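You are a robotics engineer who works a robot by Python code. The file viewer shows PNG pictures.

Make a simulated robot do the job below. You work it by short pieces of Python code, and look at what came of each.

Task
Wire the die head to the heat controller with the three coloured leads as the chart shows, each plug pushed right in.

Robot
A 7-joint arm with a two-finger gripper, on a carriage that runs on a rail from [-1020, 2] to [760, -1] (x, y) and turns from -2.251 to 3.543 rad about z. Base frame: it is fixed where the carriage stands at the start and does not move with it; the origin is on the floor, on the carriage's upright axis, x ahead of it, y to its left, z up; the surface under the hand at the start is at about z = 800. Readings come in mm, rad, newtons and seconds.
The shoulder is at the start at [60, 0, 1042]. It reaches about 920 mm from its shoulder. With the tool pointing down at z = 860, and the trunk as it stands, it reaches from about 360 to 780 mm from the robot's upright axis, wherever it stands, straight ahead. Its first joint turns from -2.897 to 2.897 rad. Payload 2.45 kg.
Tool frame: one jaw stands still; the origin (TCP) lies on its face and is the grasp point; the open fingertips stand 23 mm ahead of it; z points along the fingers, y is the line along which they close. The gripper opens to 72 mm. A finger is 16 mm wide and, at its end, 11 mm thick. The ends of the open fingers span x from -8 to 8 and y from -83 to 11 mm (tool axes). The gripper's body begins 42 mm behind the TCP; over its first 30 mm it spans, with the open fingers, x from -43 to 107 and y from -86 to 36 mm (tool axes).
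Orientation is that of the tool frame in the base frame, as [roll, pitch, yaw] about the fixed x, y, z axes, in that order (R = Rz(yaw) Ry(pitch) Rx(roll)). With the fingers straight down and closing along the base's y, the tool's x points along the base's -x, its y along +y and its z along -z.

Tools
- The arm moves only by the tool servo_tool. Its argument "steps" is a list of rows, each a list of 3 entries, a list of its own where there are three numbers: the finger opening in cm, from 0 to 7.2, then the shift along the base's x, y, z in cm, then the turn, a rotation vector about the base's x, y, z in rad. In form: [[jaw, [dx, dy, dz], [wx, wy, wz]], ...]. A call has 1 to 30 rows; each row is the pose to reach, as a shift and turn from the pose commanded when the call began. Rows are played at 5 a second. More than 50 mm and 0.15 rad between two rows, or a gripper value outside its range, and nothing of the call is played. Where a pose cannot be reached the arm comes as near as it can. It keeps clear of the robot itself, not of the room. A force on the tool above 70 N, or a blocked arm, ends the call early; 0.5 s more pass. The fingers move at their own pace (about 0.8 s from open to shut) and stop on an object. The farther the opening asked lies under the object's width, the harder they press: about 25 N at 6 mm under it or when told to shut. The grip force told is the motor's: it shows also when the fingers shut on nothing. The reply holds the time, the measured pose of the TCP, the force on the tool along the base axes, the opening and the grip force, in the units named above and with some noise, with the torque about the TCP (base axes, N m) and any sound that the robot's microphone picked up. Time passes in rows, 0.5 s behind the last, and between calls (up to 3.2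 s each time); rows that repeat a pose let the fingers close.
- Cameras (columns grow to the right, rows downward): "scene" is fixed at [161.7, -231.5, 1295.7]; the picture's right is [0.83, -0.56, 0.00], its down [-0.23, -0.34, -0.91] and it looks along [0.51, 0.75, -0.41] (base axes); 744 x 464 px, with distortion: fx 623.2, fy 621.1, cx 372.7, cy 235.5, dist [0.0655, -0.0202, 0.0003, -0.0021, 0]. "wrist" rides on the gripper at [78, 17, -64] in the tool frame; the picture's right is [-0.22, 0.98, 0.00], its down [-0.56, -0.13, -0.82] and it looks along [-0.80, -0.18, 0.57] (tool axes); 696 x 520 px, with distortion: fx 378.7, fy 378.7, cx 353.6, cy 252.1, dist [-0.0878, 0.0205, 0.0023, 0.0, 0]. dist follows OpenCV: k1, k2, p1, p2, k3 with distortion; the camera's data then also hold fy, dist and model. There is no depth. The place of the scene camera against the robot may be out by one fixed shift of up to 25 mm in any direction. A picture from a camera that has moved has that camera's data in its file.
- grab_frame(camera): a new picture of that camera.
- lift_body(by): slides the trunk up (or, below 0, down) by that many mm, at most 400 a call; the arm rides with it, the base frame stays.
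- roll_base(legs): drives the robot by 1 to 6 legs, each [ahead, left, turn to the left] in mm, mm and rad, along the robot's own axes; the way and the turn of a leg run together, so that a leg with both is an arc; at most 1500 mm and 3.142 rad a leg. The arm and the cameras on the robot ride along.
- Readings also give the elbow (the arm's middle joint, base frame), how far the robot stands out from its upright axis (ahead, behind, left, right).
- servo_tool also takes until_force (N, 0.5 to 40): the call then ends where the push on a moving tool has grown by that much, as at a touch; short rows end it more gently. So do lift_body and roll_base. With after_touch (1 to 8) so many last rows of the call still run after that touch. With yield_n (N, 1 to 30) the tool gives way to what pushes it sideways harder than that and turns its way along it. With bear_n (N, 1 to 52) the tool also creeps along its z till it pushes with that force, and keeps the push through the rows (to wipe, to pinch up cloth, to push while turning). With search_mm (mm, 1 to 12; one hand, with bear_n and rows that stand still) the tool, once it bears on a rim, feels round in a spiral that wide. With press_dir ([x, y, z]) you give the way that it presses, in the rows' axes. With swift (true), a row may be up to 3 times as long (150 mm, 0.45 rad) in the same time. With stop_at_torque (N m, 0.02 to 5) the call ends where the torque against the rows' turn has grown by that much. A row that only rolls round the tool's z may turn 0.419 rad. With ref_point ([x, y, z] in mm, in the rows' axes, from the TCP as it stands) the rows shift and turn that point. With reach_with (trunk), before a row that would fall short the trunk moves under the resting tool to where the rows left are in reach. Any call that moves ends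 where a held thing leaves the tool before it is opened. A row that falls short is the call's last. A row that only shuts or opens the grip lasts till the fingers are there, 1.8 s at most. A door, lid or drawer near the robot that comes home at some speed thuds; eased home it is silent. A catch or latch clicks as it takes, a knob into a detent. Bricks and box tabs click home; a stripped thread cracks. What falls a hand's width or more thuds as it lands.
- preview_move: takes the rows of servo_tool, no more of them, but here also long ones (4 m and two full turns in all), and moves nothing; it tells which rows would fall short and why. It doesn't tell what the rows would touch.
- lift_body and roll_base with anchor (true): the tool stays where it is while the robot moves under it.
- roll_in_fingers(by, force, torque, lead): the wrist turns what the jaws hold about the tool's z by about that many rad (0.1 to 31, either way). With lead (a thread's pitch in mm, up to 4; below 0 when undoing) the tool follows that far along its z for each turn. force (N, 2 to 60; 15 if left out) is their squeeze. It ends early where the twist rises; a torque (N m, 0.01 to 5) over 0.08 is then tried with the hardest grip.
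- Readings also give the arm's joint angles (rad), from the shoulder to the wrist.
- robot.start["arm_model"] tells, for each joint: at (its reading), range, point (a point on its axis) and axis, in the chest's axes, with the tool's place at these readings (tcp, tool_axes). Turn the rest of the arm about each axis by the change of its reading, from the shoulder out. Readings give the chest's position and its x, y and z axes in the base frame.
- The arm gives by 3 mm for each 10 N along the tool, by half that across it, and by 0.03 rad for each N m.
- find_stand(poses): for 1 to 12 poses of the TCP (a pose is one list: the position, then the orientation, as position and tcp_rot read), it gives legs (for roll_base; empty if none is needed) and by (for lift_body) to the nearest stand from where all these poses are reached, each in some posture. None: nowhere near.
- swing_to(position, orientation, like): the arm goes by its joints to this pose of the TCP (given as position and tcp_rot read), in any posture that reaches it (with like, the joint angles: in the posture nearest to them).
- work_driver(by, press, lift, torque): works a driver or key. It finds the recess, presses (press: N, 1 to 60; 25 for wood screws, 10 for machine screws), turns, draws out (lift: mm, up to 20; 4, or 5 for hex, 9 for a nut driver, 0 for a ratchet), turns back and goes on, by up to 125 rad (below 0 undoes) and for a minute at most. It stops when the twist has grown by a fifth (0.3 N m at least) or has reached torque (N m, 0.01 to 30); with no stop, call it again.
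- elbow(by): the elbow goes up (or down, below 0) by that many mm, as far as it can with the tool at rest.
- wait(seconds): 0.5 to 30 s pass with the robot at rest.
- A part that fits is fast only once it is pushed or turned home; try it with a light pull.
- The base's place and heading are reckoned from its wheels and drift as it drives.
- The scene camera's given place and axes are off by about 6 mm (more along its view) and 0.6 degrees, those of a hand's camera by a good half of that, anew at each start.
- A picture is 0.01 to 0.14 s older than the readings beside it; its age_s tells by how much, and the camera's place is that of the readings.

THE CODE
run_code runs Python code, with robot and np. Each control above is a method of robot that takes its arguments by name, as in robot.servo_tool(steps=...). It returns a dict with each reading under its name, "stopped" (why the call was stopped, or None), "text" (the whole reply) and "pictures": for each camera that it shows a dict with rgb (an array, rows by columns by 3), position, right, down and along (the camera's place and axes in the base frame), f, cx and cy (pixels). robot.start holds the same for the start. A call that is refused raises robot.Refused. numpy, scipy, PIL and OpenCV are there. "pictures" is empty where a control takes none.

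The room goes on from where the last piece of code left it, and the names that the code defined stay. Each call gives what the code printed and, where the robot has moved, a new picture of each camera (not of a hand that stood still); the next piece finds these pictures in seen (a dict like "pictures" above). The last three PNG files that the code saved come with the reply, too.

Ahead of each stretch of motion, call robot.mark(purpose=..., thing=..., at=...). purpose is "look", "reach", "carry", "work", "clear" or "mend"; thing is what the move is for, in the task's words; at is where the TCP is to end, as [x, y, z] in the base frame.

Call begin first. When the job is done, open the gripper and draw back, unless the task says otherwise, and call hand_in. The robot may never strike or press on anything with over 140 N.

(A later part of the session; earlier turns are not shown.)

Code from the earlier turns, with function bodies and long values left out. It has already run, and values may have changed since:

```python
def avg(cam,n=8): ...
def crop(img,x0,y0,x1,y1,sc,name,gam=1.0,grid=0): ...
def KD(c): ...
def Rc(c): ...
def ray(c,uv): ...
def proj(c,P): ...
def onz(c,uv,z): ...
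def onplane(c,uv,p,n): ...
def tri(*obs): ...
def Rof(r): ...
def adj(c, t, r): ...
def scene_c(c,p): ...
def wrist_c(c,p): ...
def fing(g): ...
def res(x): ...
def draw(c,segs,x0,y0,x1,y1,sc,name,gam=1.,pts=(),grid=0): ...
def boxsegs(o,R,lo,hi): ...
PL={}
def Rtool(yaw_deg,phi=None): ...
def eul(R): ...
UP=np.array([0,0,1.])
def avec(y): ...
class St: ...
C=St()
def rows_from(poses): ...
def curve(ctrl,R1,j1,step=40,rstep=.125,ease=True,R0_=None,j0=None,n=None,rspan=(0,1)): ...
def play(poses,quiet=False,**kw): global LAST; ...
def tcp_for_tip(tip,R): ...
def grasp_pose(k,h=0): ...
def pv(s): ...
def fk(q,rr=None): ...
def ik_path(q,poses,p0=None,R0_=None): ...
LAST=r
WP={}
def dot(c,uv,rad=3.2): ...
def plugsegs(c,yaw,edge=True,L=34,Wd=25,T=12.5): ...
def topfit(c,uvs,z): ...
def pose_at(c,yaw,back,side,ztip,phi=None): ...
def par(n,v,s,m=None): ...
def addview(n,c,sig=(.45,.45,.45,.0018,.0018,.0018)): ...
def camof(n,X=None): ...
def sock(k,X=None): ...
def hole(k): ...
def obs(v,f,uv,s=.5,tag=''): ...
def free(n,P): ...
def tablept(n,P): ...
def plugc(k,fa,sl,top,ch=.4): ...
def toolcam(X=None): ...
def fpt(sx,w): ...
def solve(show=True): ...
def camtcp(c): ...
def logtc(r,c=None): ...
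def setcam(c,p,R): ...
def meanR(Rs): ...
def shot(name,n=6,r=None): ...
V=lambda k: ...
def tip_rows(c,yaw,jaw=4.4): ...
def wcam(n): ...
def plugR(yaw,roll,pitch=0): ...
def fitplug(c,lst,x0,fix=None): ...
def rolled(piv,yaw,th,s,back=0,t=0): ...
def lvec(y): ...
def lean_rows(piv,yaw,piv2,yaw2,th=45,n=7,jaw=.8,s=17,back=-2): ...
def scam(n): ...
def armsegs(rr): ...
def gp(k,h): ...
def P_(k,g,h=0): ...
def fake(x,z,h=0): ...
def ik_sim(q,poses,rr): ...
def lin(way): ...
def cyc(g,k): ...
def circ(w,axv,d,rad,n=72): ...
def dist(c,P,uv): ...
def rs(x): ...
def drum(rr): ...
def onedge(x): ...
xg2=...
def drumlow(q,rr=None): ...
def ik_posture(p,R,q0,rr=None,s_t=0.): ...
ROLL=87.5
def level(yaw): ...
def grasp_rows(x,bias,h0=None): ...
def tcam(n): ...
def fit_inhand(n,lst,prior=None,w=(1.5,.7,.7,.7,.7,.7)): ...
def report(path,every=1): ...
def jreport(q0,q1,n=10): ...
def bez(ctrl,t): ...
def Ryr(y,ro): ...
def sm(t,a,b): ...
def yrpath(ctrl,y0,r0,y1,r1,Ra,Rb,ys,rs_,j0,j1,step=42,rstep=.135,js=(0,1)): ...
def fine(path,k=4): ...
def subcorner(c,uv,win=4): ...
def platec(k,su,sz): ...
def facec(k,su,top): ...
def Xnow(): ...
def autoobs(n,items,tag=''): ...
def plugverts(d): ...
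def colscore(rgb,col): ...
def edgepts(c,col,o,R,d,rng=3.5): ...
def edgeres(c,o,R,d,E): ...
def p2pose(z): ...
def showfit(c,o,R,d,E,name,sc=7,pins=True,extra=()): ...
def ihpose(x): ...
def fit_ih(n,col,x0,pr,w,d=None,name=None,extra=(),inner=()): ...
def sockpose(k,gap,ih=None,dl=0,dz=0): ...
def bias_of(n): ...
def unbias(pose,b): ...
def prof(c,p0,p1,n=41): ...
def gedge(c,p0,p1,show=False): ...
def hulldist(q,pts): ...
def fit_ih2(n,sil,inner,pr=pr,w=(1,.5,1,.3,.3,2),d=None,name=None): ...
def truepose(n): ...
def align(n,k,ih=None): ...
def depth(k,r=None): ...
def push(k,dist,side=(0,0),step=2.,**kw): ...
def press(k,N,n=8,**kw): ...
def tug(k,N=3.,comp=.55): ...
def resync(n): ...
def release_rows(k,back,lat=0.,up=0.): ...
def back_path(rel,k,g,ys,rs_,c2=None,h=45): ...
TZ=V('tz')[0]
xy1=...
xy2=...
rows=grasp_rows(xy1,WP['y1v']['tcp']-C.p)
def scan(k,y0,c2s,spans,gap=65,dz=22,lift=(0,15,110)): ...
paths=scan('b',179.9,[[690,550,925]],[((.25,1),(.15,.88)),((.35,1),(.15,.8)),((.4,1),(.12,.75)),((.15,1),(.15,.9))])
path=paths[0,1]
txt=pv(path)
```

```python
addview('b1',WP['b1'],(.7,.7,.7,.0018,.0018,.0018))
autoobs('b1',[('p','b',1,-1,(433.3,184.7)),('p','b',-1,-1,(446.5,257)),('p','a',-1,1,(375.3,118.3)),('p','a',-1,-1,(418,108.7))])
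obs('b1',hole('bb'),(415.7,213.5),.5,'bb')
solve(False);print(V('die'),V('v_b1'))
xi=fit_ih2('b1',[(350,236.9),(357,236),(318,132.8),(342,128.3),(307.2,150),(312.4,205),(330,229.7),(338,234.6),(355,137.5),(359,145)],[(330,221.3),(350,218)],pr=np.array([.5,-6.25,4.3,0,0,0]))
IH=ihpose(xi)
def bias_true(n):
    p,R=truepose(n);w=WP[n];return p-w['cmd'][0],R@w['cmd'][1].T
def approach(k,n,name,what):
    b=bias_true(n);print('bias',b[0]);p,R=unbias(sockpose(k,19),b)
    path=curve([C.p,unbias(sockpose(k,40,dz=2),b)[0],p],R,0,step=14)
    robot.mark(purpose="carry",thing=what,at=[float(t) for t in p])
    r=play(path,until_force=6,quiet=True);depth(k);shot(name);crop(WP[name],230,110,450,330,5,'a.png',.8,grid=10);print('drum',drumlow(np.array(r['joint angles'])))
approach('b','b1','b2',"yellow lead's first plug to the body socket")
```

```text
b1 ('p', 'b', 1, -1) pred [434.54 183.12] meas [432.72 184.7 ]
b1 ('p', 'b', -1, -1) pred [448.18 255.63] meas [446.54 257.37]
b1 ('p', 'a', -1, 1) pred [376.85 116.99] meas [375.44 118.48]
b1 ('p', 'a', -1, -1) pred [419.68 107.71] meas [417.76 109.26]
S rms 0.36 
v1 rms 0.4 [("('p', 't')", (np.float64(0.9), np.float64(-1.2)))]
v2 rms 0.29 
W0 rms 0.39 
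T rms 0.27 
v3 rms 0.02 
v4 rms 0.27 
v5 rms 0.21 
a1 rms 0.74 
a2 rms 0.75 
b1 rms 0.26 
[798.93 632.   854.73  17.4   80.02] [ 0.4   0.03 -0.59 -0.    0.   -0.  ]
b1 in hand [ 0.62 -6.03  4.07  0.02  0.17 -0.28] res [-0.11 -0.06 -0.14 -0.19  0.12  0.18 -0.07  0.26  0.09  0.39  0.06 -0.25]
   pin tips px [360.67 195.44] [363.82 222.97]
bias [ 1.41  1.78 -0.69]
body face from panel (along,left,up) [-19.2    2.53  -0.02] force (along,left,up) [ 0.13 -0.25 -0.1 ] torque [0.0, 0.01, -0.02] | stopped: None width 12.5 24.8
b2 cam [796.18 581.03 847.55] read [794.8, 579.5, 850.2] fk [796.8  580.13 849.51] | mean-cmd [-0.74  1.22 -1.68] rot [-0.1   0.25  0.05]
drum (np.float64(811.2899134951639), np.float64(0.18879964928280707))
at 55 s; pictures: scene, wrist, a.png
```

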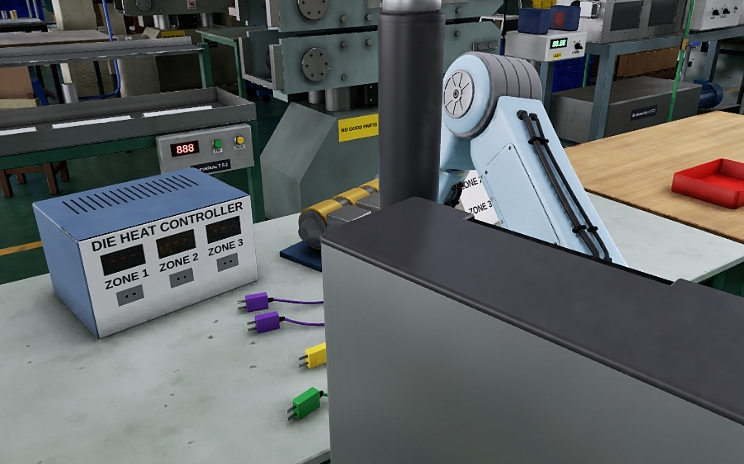

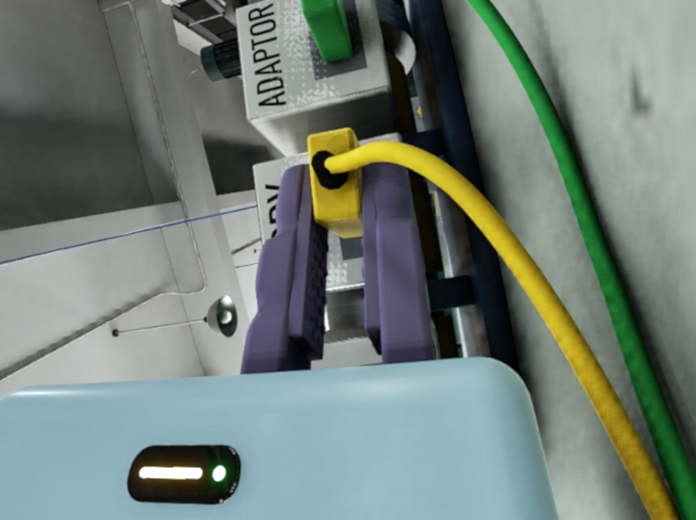

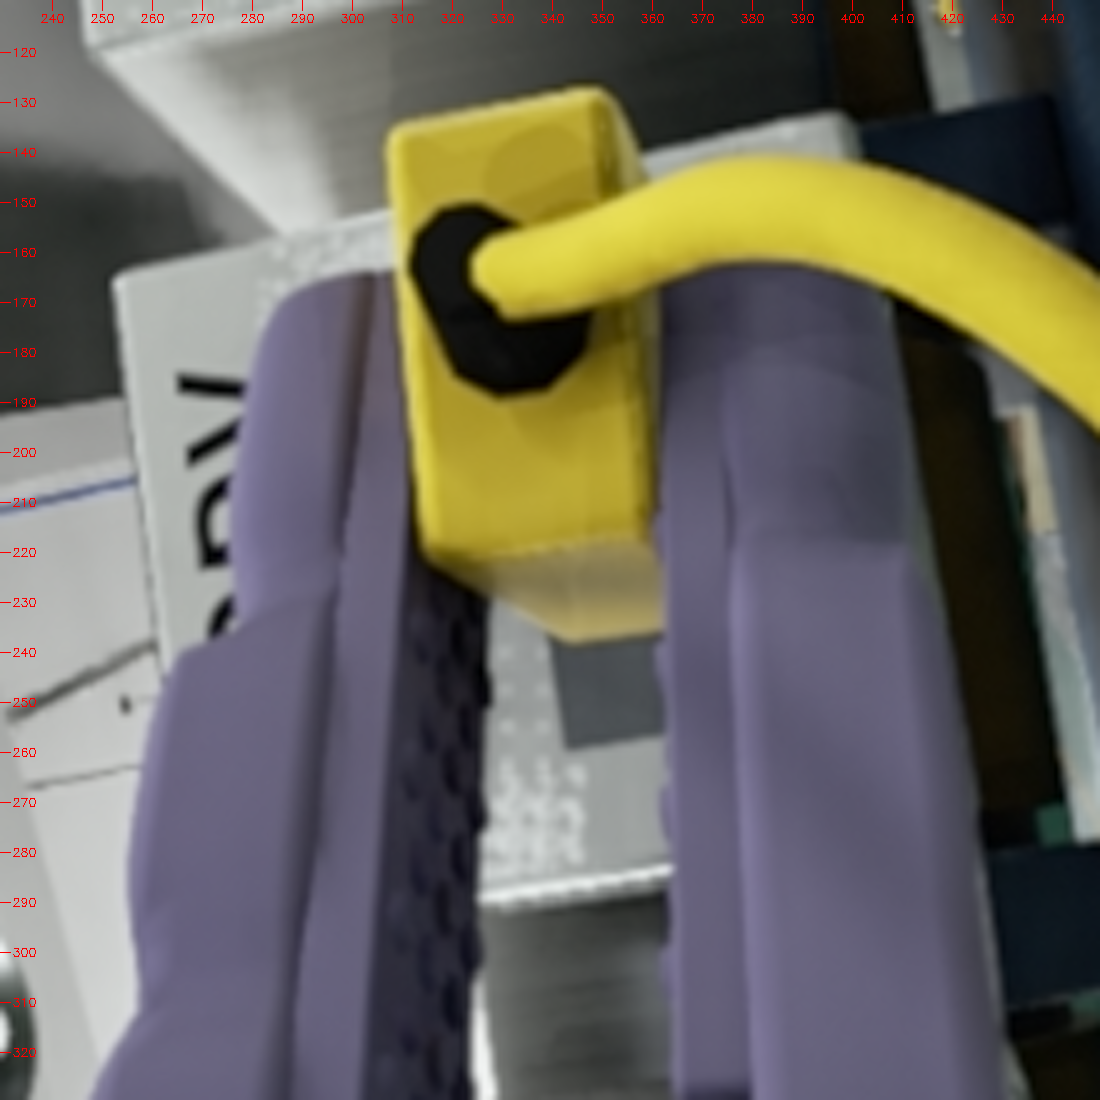

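```python
addview('b2',WP['b2'],(.8,.8,.8,.0018,.0018,.0018))
autoobs('b2',[('p','b',-1,1,(342.8,259.5)),('f','b',1,1,(252,164)),('f','b',1,0,(399.5,131.5)),('p','a',-1,1),('p','a',-1,-1)])
solve(False);print(V('die'),V('v_b2'));e=align('b2','b');e0=align('a2','a',ihpose(np.array([1.12,-6.18,4.42,-.23,.1,.17])))
```

```text
b2 ('p', 'b', -1, 1) pred [339.85 257.3 ] meas [342.61 260.15]
b2 ('f', 'b', 1, 1) pred [249.21 161.25] meas [252 164]
b2 ('f', 'b', 1, 0) pred [395.74 128.31] meas [399.5 131.5]
b2 ('p', 'a', -1, 1) pred [312.38  76.89] meas [315.66  80.46]
b2 ('p', 'a', -1, -1) pred [364.3   64.05] meas [366.76  67.28]
S rms 0.36 
v1 rms 0.4 [("('p', 't')", (np.float64(0.9), np.float64(-1.2)))]
v2 rms 0.29 
W0 rms 0.39 
T rms 0.26 
v3 rms 0.02 
v4 rms 0.28 
v5 rms 0.2 
a1 rms 0.74 
a2 rms 0.68 
b1 rms 0.26 
b2 rms 0.27 
[798.8  632.38 854.64  17.45  80.05] [ 1.15 -0.28  0.61  0.   -0.   -0.  ]
pin tip minus hole (along, left, up): [-5.9   1.17 -0.02] [-5.9   1.2  -0.55] axis off (left, up) deg [ 0.07 -0.96]
pin tip minus hole (along, left, up): [-6.19 -0.29  0.34] [-6.36 -0.27 -0.07] axis off (left, up) deg [-0.82 -0.8 ]
at 55 s; pictures: none, as the robot has not moved
```

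```python
def insert(k,e,what):
    y=sock(k)[1];robot.mark(purpose="work",thing=what,at=[float(t) for t in C.p+avec(y)*(14-e[0])])
    r=push(k,-e[0]+7,(-e[1],-e[2]),step=2.2,until_force=7)
    d=depth(k,r)
    if d>-11.5:
        r=press(k,20,8)
    return r
r=insert('b',e,"yellow plug into the body socket");print(r['text']);shot('b3');crop(WP['b3'],230,110,450,330,5,'a.png',.8,grid=10)
```

```text
body face from panel (along,left,up) [-10.54  -0.01   1.04] force (along,left,up) [-0.07  0.44 -0.5 ] torque [0.01, -0.05, -0.02] | stopped: stopped in row 6: the force on the tool changed by as much as was asked; the commanded pose now lies on the row's line, as far along as the tool got width 12.5 24.9
body face from panel (along,left,up) [-10.54  -0.01   1.04] force (along,left,up) [-0.07  0.44 -0.5 ] torque [0.01, -0.05, -0.02] | stopped: stopped in row 6: the force on the tool changed by as much as was asked; the commanded pose now lies on the row's line, as far along as the tool got width 12.5 24.9
body face from panel (along,left,up) [-4.18 -0.19  0.23] force (along,left,up) [-17.38   3.05  -1.1 ] torque [0.11, -0.21, -0.12] | stopped: None width 12.5 25.7
clock: 58.9
position: [793.6, 595.4, 849.8]
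tcp_rot: [-1.616, 0.002, -0.757]
wrist_force: [2.3, -17.5, -1.1]
mean force: [1.12, -13.18, -2.46]
torque: [0.11, -0.21, -0.12]
width: 12.5
grasp_force: 25.7
joint angles: [-1.098, 0.808, 0.283, 2.033, 1.204, -1.684, -1.419]
elbow: [716.9, 322.5, 1147.6]
joints allow a turn about the tool's z of: [5.76, -1.745]
trunk travel left (down, up): [-377.0, 213.0]
robot x, y, heading: [586.5, -1.9, 0.208]
stands out: [401.0, 1802.0, 562.0, 219.0]
chest position: [585.2, -1.2, 893.9]
chest axes: [[0.9793, 0.2026, 0.0001], [-0.2026, 0.9793, 0.0011], [0.0001, -0.0011, 1.0]]
stops so far: 1
b3 cam [794.42 594.61 849.49] read [793.6, 595.4, 849.8] fk [793.29 595.38 850.42] | mean-cmd [ 0.17 -0.27  0.1 ] rot [-0.07 -0.03  0.01]
at 59 s; pictures: scene, wrist, a.png
```

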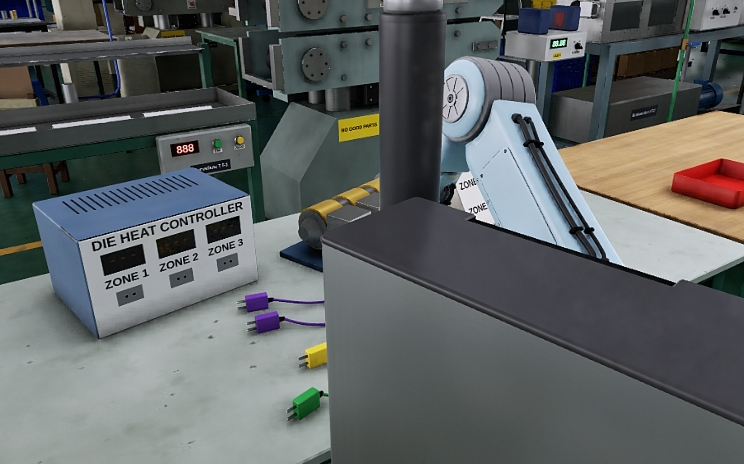

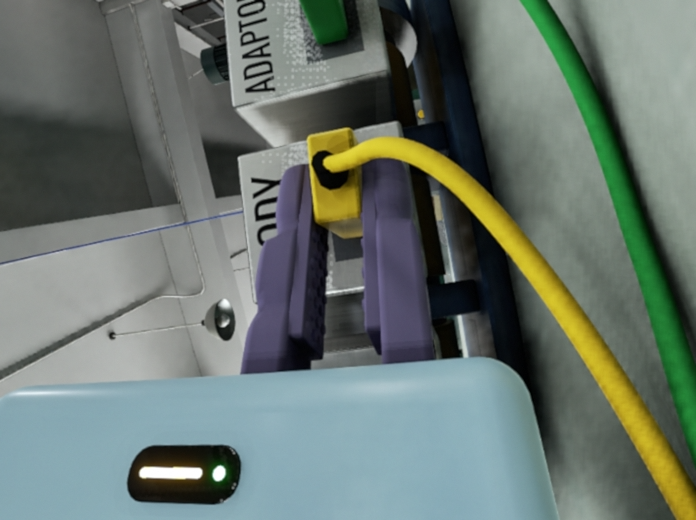

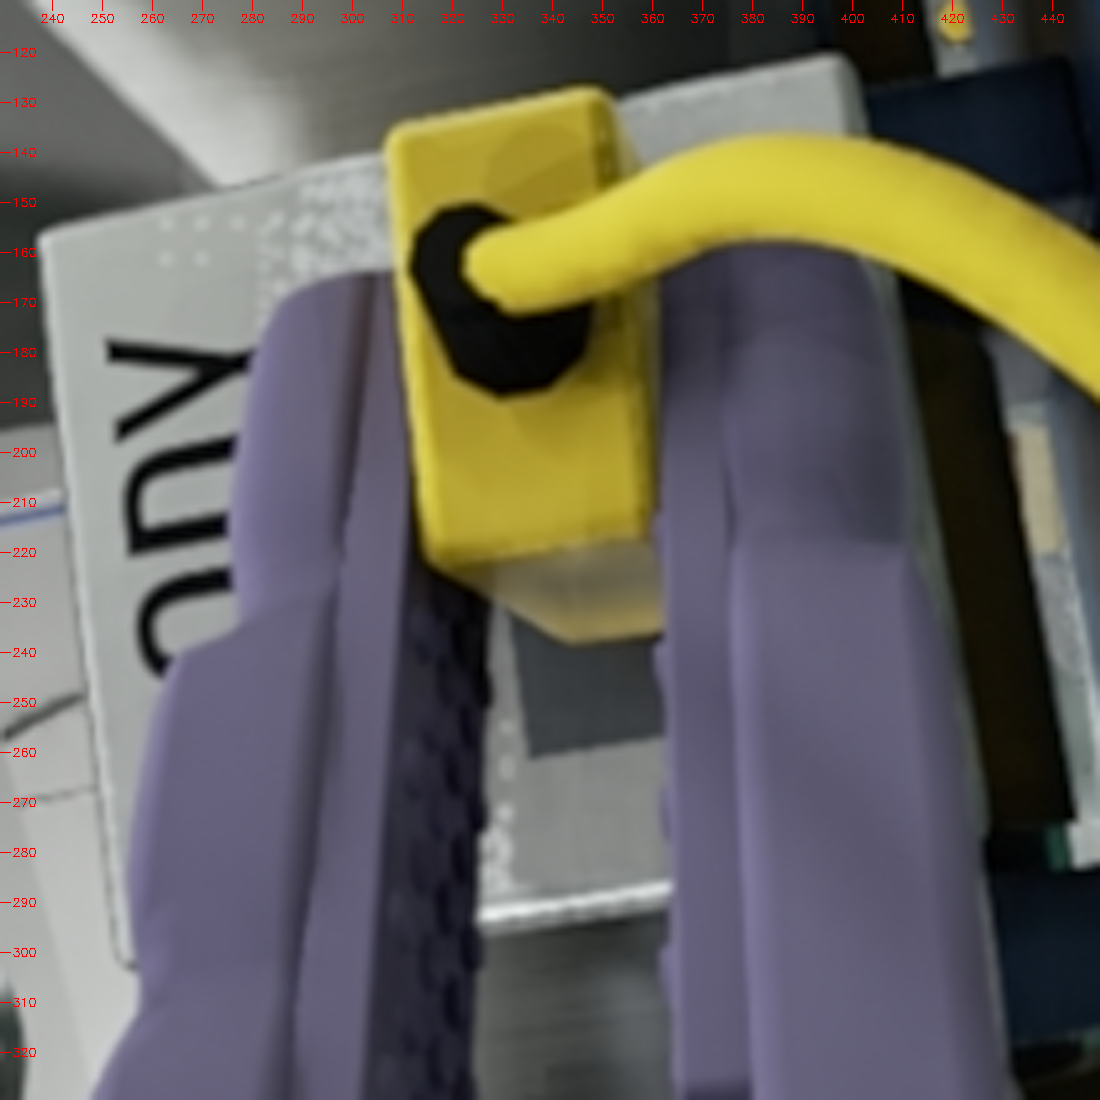

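```python
r=press('b',24,8);shot('b4');crop(WP['b4'],230,110,450,330,5,'a.png',.8,grid=10);print(r['text'])
```

```text
body face from panel (along,left,up) [0.8  0.1  0.27] force (along,left,up) [-24.85   4.98  -1.6 ] torque [0.21, -0.14, -0.16] | stopped: None width 12.5 25.5
    heard: snap
b4 cam [791.26 600.6  849.8 ] read [791.9, 599.8, 849.6] fk [791.22 600.36 850.62] | mean-cmd [-0.44  0.45  0.41] rot [-0.03 -0.03  0.03]
clock: 60.7
position: [791.9, 599.8, 849.6]
tcp_rot: [-1.616, 0.004, -0.76]
wrist_force: [2.7, -25.2, -1.6]
mean force: [2.21, -19.12, -2.02]
torque: [0.21, -0.14, -0.16]
width: 12.5
grasp_force: 25.5
joint angles: [-1.105, 0.815, 0.283, 2.014, 1.208, -1.679, -1.429]
elbow: [715.8, 325.7, 1144.2]
joints allow a turn about the tool's z of: [5.76, -1.745]
trunk travel left (down, up): [-377.0, 213.0]
robot x, y, heading: [586.5, -1.9, 0.208]
stands out: [401.0, 1802.0, 567.0, 219.0]
chest position: [585.3, -1.6, 893.9]
chest axes: [[0.9793, 0.2025, 0.0002], [-0.2025, 0.9793, 0.0015], [0.0002, -0.0015, 1.0]]
heard: snap
stops so far: 1
at 61 s; pictures: scene, wrist, a.png
```

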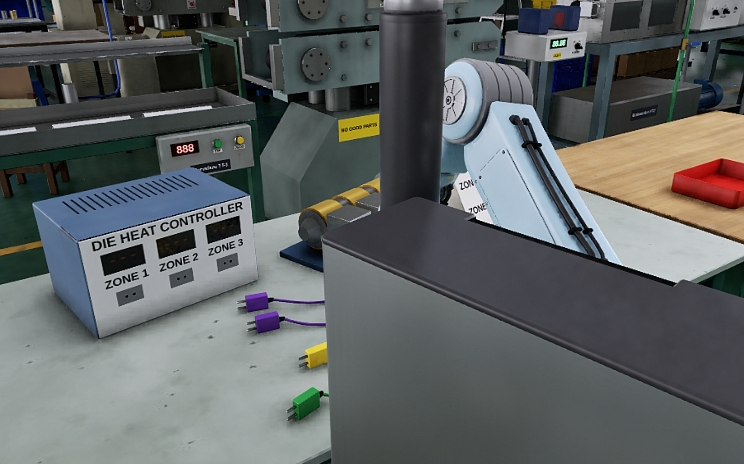

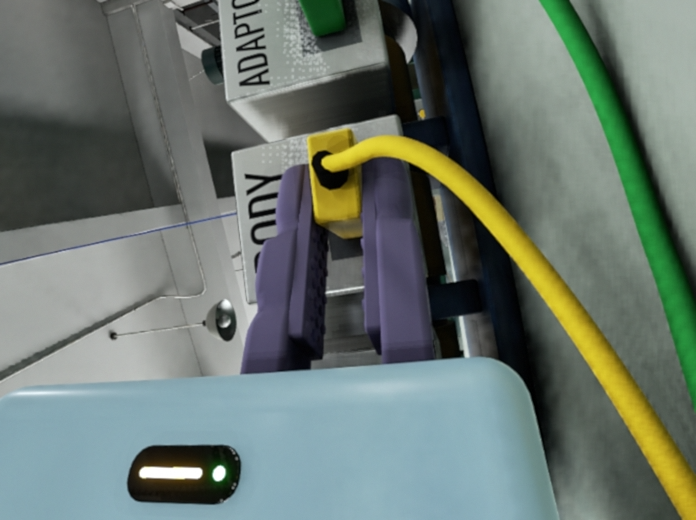

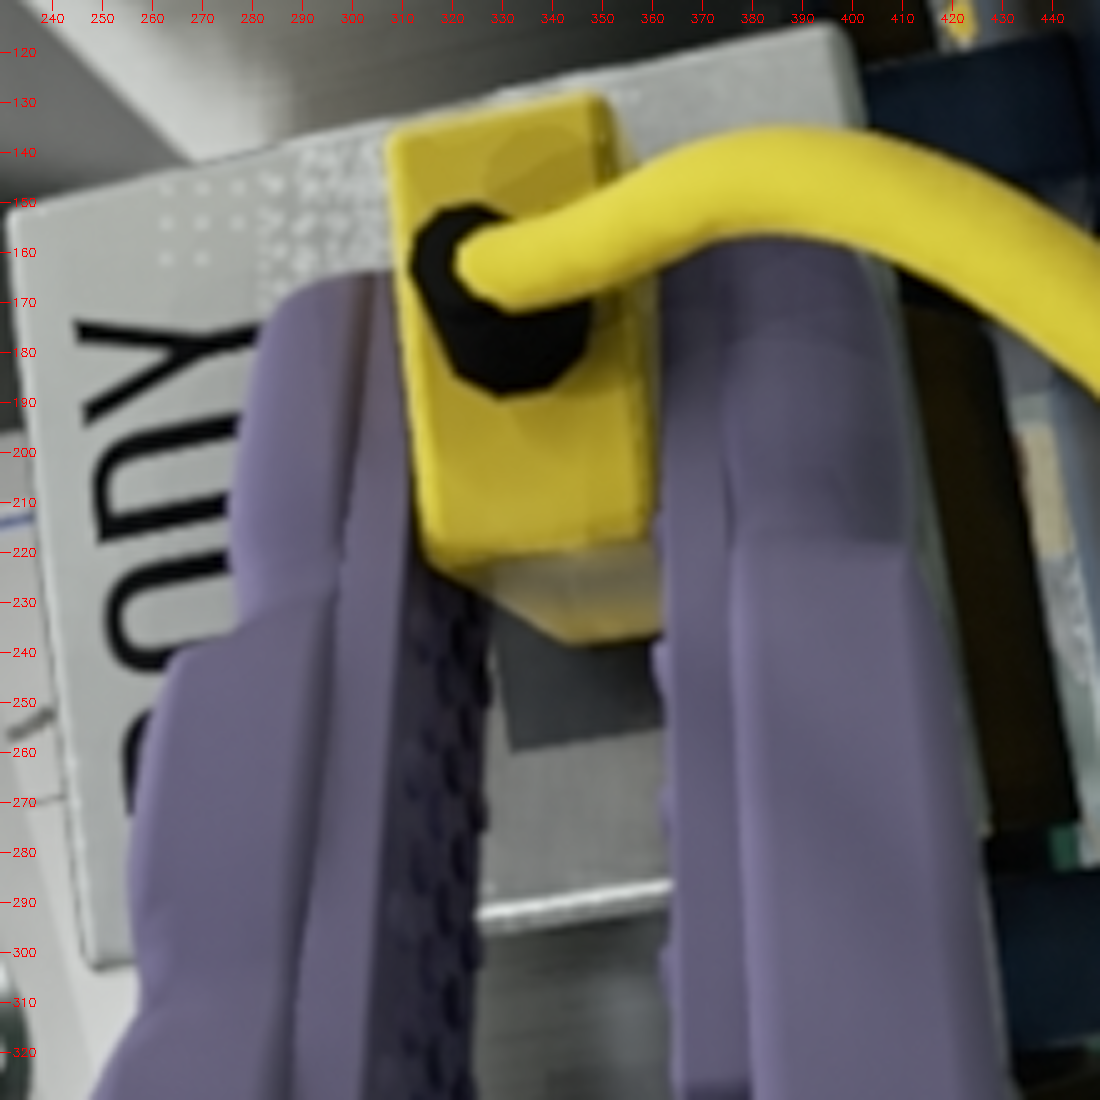

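```python
def tug(k,N=3.,comp=.44):
    c,y=sock(k);a=avec(y);F=-np.array(LAST['wrist_force'])@a;d=(F+N)*comp
    r=play([(C.p-a*d*u,C.R,C.j) for u in(.4,.75,1,1,1)],quiet=True);print('pull',d,r.get('mean force'));depth(k,r);return r
r=tug('b')
```

```text
pull 12.253964388153234 [-0.66, 9.32, -4.38]
body face from panel (along,left,up) [0.26 0.24 0.21] force (along,left,up) [10.24 -3.11 -5.4 ] torque [-0.06, -0.19, -0.07] | stopped: None width 12.5 25.1
at 62 s; pictures: scene, wrist
```

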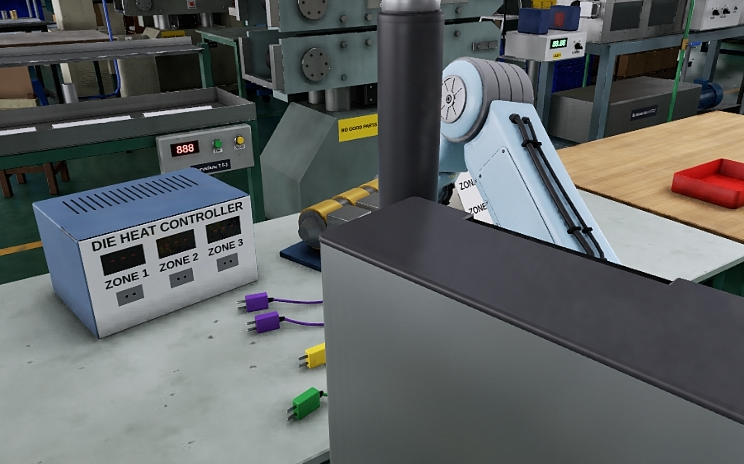

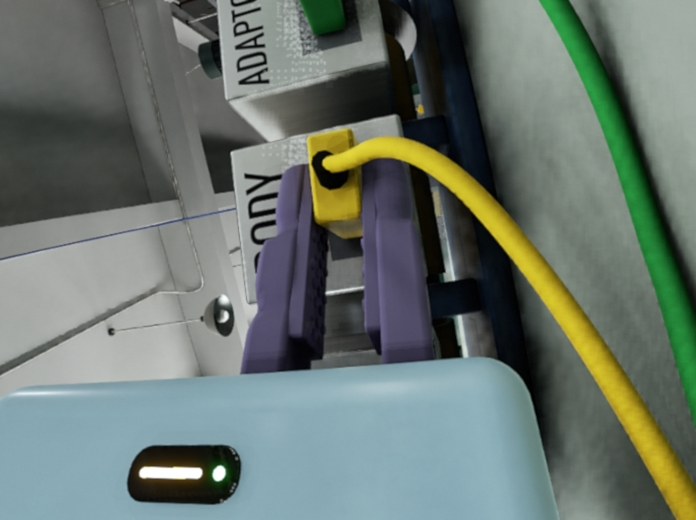

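```python
def sdbox(P,c,yaw,lo,hi):
    Q=(P-c)@np.array([avec(yaw-90),avec(yaw),UP]).T;d=np.maximum(np.array(lo)-Q,Q-np.array(hi));return np.where(d.max(1)>0,np.linalg.norm(np.maximum(d,0),axis=1),d.max(1))
HP=np.array([[x,y,z] for x in(-24,0,24) for y in(-70,-35,0,30) for z in(-42,-78)]+[[83,33,-52],[103,37,-66],[109,9,-66],[89,5,-52],[-43,15,-50],[-43,-15,-50],[-43,15,-80],[-43,-15,-80]]+[[35*np.cos(t),35*np.sin(t),z] for t in np.arange(0,6.28,.8) for z in(-78,-110,-150)])
DONE=['a','b']
def clearance(path,held=False):
    m={}
    for p,R,j in fine(path,2) if False else path:
        w=max(j*10,12.5)
        pts=np.vstack([HP,[[x,y,z] for x in(-8,8) for z in(23,0,-25) for y in(0,11+(23-z)*.12,-w,-w-11-(23-z)*.12)]]+([[IH[0]+IH[1]@[31,0,s_] for s_ in(-7,7)]] if held else []));P=p+pts@R.T
        c,y=sock('z2');d={'ctl':sdbox(P,c,y,(-134,0,-55),(134,165,102))}
        c,y=sock('b');d['die']=np.minimum(sdbox(P,c,y,(-111,0,-55),(111,60,46)),sdbox(P,c,y,(-150,28,-55),(150,140,60)))
        for k in DONE: c,y=sock(k);d['plug '+k]=sdbox(P,c,y,(-13,-47,-7),(13,0,7))
        for k,(cc,yy) in LOOSE.items(): d[k]=sdbox(P,np.r_[cc[:2],TZ],yy,(-7,-30,0),(7,32,25))
        d['table']=P[:,2]-TZ
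        for k,v in d.items(): m[k]=min(m.get(k,1e9),round(float(v.min())))
    return m
PL['p1']=(np.array([508.1,579.3,825]),164.3);PL['p2']=(np.array([494.6,516.8,825]),170.);PL['y2']=(xy2[:3],xy2[3]);PL['g2']=(xg2[:3],xg2[3])
LOOSE={k:PL[k] for k in('p1','p2','y2','g2')}
def unload(k):
    """books: put C at the true commanded pose, from the measured pose and force"""
    F=np.array(LAST['wrist_force']);pm=(np.array(LAST['position'])+fk(np.array(LAST['joint angles']))[0])/2
    C.p=pm-F*.35;C.R=Rof(LAST);a=avec(sock(k)[1]);return (F@a*.35+.3,F@lvec(sock(k)[1])*.35,F[2]*.35)
rel=release_rows('b',*unload('b'));qn=np.array(LAST['joint angles'])
for ys,rs_ in[((.1,.75),(.2,.95)),((.1,.7),(.3,1)),((.15,.9),(.15,.9))]:
    path=rel+back_path(rel,'b','p1',ys,rs_,c2=[590,545,925]);qs=np.array(ik_path(qn,fine(path,3)))
    print(ys,rs_,len(path),'end',qs[-1],'maxstep',(np.abs(np.diff(qs,axis=0)).max()*3).round(2),'elbow',fk(qs[-1])[2][3].round(0),clearance(path[3:]))
```

```text
(0.1, 0.75) (0.2, 0.95) 21 end [-1.09  0.65  0.53  1.66  0.05  0.81 -1.57] maxstep 0.21 elbow [ 700.  280. 1196.] {'ctl': 29, 'die': 14, 'plug a': 84, 'plug b': 4, 'p1': 23, 'p2': 44, 'y2': 115, 'g2': 198, 'table': 15}
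(0.1, 0.7) (0.3, 1) 22 end [-0.97  0.71  0.74  1.66 -0.17  0.79 -1.38] maxstep 0.2 elbow [ 732.  286. 1182.] {'ctl': 29, 'die': 16, 'plug a': 84, 'plug b': 4, 'p1': 23, 'p2': 44, 'y2': 111, 'g2': 192, 'table': 15}
(0.15, 0.9) (0.15, 0.9) 21 end [-1.44  0.6   0.01  1.66  0.44  0.95 -1.94] maxstep 0.39 elbow [ 626.  271. 1208.] {'ctl': 29, 'die': 12, 'plug a': 84, 'plug b': 4, 'p1': 23, 'p2': 44, 'y2': 117, 'g2': 200, 'table': 15}
at 62 s; pictures: none, as the robot has not moved
```

```python
bp=back_path(rel,'b','p1',(.1,.7),(.3,1),c2=[590,540,925]);txt=pv(rel+bp);print(txt,clearance(bp))
if txt.startswith('every'):
    robot.mark(purpose="clear",thing="yellow plug in the body socket",at=[float(t) for t in rel[-1][0]])
    r=play(rel,quiet=True);print(r['stopped'],r['wrist_force'],r['width']);shot('b6')
    crop(WP['b6'],150,0,696,380,2.2,'a.png',.8,grid=20)
    if not r['stopped'] and np.linalg.norm(r['wrist_force'])<2.5:
        resync('b6');bp=back_path([(C.p.copy(),C.R.copy(),3.)],'b','p1',(.1,.7),(.3,1),c2=[590,540,925])
        robot.mark(purpose="reach",thing="purple lead's first plug",at=[float(t) for t in bp[-1][0]])
        r=play(bp);shot('p1v');crop(WP['p1v'],120,0,600,300,2.8,'b.png',.8,grid=20)
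```

```text
every row is in reach {'ctl': 29, 'die': 17, 'plug a': 91, 'plug b': 11, 'p1': 23, 'p2': 44, 'y2': 111, 'g2': 191, 'table': 30}
None [0.9, 0.3, -0.1] 30.1
b6 cam [773.74 579.17 848.33] read [773.3, 580.0, 849.5] fk [772.58 579.82 849.02] | mean-cmd [ 0.16  0.53 -0.69] rot [0.27 0.12 0.06]
clock: 67.2
position: [517.2, 568.8, 872.5]
tcp_rot: [3.141, 0.518, -0.279]
wrist_force: [0.1, -0.1, 0.0]
torque: [0.02, 0.0, 0.01]
width: 34.0
grasp_force: 0.1
joint angles: [-0.969, 0.712, 0.733, 1.665, -0.18, 0.787, -1.368]
elbow: [730.9, 284.3, 1182.5]
joints allow a turn about the tool's z of: [5.061, -2.094]
trunk travel left (down, up): [-377.0, 213.0]
robot x, y, heading: [586.5, -1.8, 0.208]
stands out: [401.0, 1802.0, 640.0, 219.0]
chest position: [584.9, -1.0, 894.1]
chest axes: [[0.9792, 0.2027, 0.0], [-0.2027, 0.9792, 0.0], [0.0, 0.0, 1.0]]
stops so far: 1
meas-cmd [ 1.16  0.04 -0.42] [-0.12 -0.3  -0.27]
p1v cam [516.49 568.24 871.4 ] read [517.2, 568.8, 872.5] fk [516.39 568.43 872.26] | mean-cmd [ 0.65 -0.27 -0.86] rot [-0.09 -0.32 -0.15]
at 67 s; pictures: scene, wrist, a.png, b.png
```

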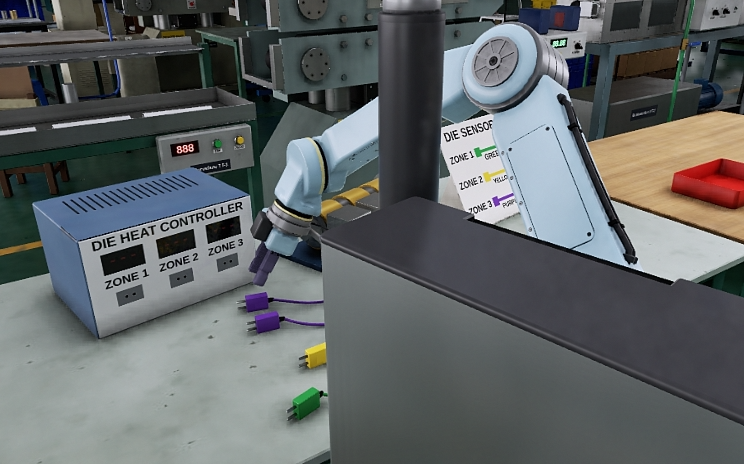

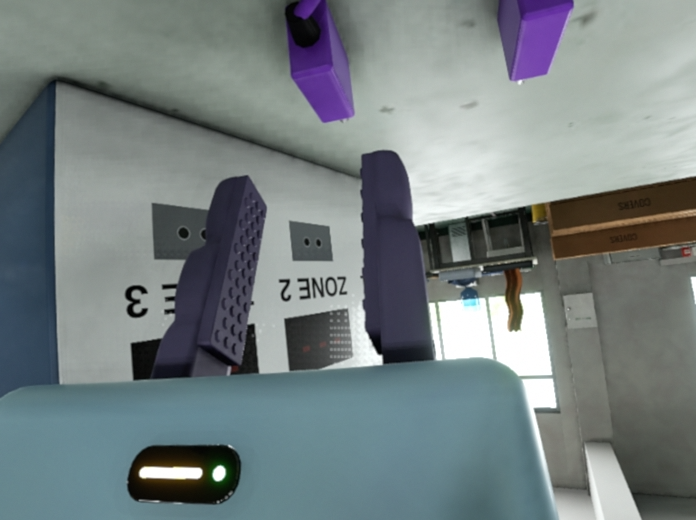

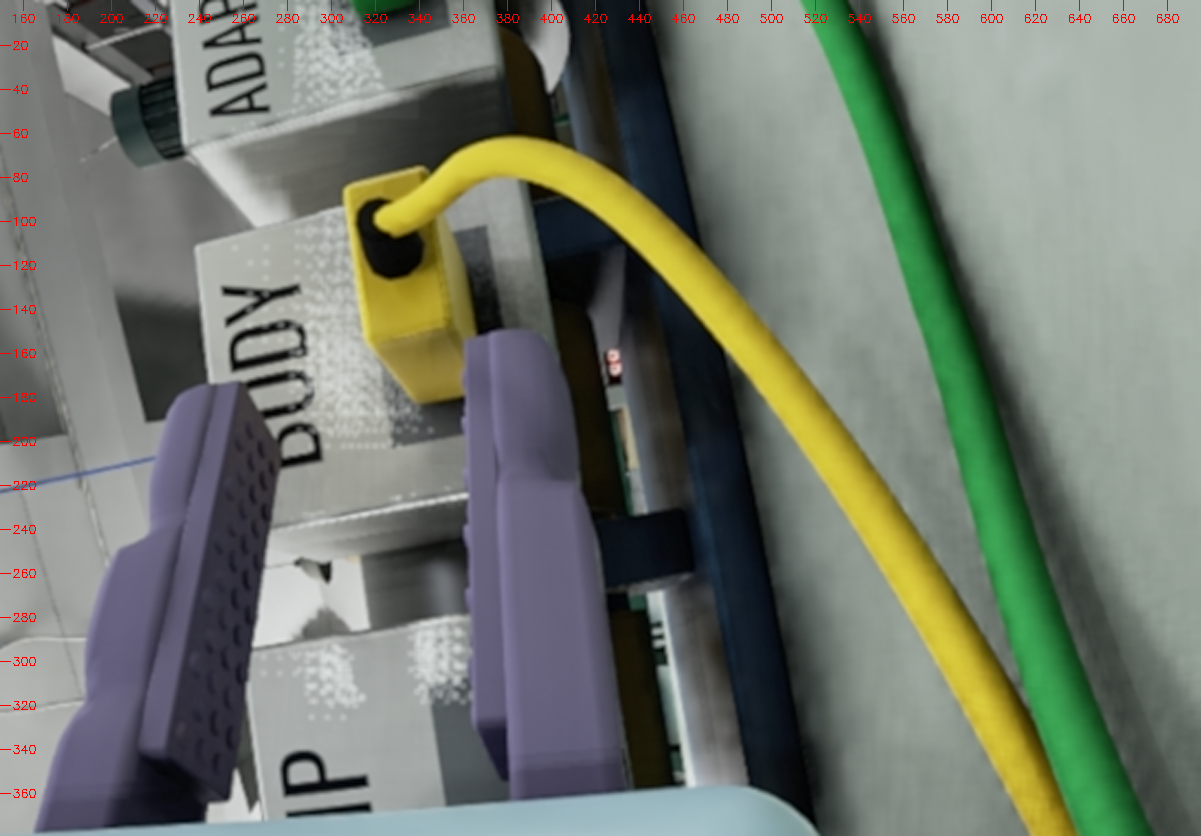

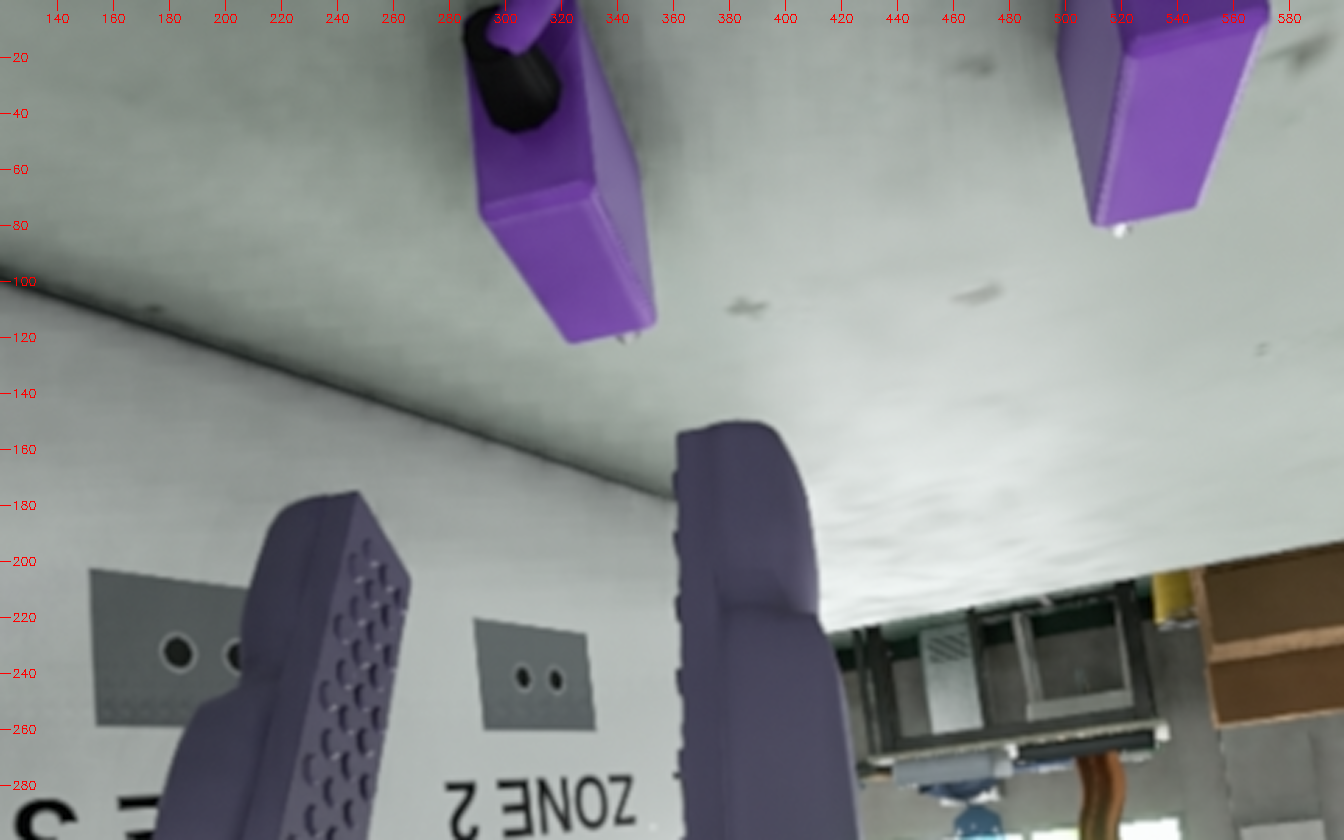

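```python
xp1=fitplug(wcam('p1v'),[((1,1,1),(354.3,115.3)),((1,-1,1),(322.5,122.7)),((-1,-1,1),(290.7,76.5)),((-1,1,1),(332,67))],[508,579,813,164,0,0],onedge)
rows=grasp_rows(xp1,WP['p1v']['tcp']-C.p);rows[-1]=(rows[-1][0],rows[-1][1],0.)
robot.mark(purpose="reach",thing="purple lead's first plug",at=[float(t) for t in rows[-1][0]])
r=play(rows);shot('p1h');crop(WP['p1h'],296,120,376,275,7,'a.png',.9,grid=5)
IH=ihpose(np.array([.5,-6.1,4.3,0,0,0.]));LOOSE.pop('p1')
paths=scan('t',xp1[3],[[640,530,925]],[((.35,1),(.15,.8)),((.45,1),(.12,.7)),((.55,1),(.12,.65))],lift=(5,-10,100))
for k,p in paths.items(): print(k,clearance(p[1:],True))
print(clearance([sockpose('t',g)+(0,) for g in(40,20,0)]))
```

```text
plug [507.23 580.61 812.93 164.82  -0.21   0.33] rms 0.26
clock: 69.0
position: [515.2, 572.0, 827.7]
tcp_rot: [3.141, 0.519, -0.266]
wrist_force: [0.0, 0.0, -0.2]
torque: [0.02, 0.0, 0.0]
width: 12.2
grasp_force: 25.5
joint angles: [-0.984, 0.787, 0.714, 1.684, -0.187, 0.696, -1.363]
elbow: [735.5, 308.2, 1160.7]
joints allow a turn about the tool's z of: [5.061, -2.269]
trunk travel left (down, up): [-377.0, 213.0]
robot x, y, heading: [586.5, -1.9, 0.208]
stands out: [401.0, 1802.0, 644.0, 219.0]
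chest position: [585.0, -1.1, 894.1]
chest axes: [[0.9792, 0.2027, 0.0], [-0.2027, 0.9792, 0.0], [0.0, 0.0, 1.0]]
stops so far: 1
meas-cmd [ 0.05 -0.34 -1.  ] [-0.1  -0.25 -0.04]
p1h cam [515.06 571.46 827.98] read [515.2, 572.0, 827.7] fk [515.79 572.03 828.66] | mean-cmd [ 0.2  -0.51 -0.59] rot [-0.15 -0.23 -0.03]
(0, 0) 18 end [-1.45  0.65  0.    2.32  1.35 -1.69 -1.18] step 0.21 minJ2 0.37 maxJ4 2.37 elbow [ 614.  319. 1160.] drum 810.0 s 0.25
(0, 1) 19 end [-1.19  0.68  0.32  2.32  1.41 -1.88 -1.22] step 0.23 minJ2 0.45 maxJ4 2.40 elbow [ 677.  325. 1152.] drum 810.7 s 0.21
(0, 2) 20 end [-1.09  0.7   0.44  2.32  1.44 -1.97 -1.24] step 0.23 minJ2 0.46 maxJ4 2.42 elbow [ 703.  328. 1144.] drum 811.0 s 0.20
(0, 0) {'ctl': 34, 'die': 31, 'plug a': 141, 'plug b': 62, 'p2': 42, 'y2': 66, 'g2': 134, 'table': 36}
(0, 1) {'ctl': 34, 'die': 31, 'plug a': 141, 'plug b': 62, 'p2': 41, 'y2': 69, 'g2': 137, 'table': 36}
(0, 2) {'ctl': 34, 'die': 30, 'plug a': 141, 'plug b': 62, 'p2': 41, 'y2': 72, 'g2': 144, 'table': 36}
{'ctl': 143, 'die': 11, 'plug a': 138, 'plug b': 58, 'p2': 76, 'y2': 71, 'g2': 165, 'table': 14}
at 69 s; pictures: scene, wrist, a.png
```

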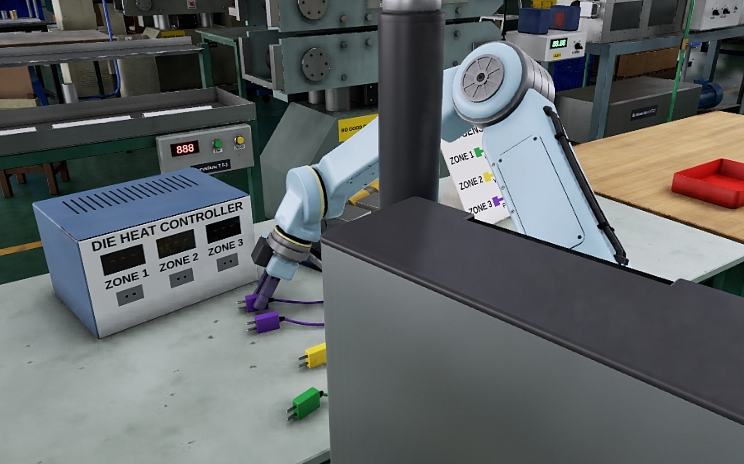

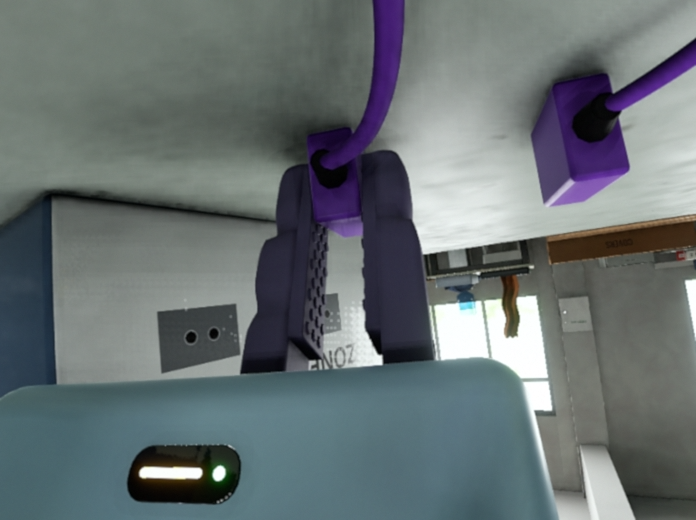

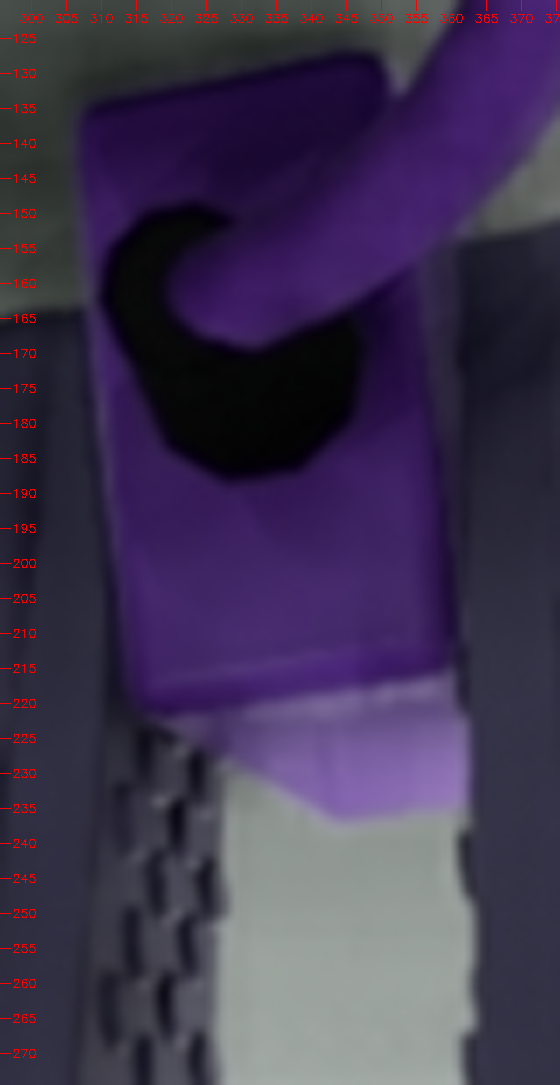

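```python
path=paths[0,1];txt=pv(path);print(txt)
if txt.startswith('every'):
    robot.mark(purpose="carry",thing="purple lead's first plug to the tip socket",at=[float(t) for t in path[-1][0]])
    r=play(path);shot('t1');crop(WP['t1'],200,60,520,330,4,'a.png',.8,grid=10);crop(WP['t1'],296,120,376,275,7,'b.png',.9,grid=5)
```

```text
every row is in reach
clock: 73.3
position: [737.7, 514.0, 871.5]
tcp_rot: [-1.617, 0.009, -0.745]
wrist_force: [-0.8, -0.5, -0.5]
torque: [0.01, 0.0, 0.0]
width: 12.2
grasp_force: 24.5
joint angles: [-1.201, 0.679, 0.307, 2.316, 1.414, -1.878, -1.216]
elbow: [679.0, 293.7, 1186.1]
joints allow a turn about the tool's z of: [4.189, -1.745]
trunk travel left (down, up): [-377.0, 213.0]
robot x, y, heading: [586.5, -1.9, 0.208]
stands out: [401.0, 1802.0, 494.0, 219.0]
chest position: [585.0, -1.1, 893.8]
chest axes: [[0.9792, 0.2027, 0.0], [-0.2027, 0.9792, 0.0], [0.0, 0.0, 1.0]]
stops so far: 1
meas-cmd [ 2.04  0.62 -0.45] [ 0.1   0.09 -0.1 ]
t1 cam [737.67 513.37 872.15] read [737.7, 514.0, 871.5] fk [735.86 513.36 870.88] | mean-cmd [ 1.41  0.2  -0.44] rot [ 0.12  0.02 -0.12]
at 73 s; pictures: scene, wrist, a.png, b.png
```

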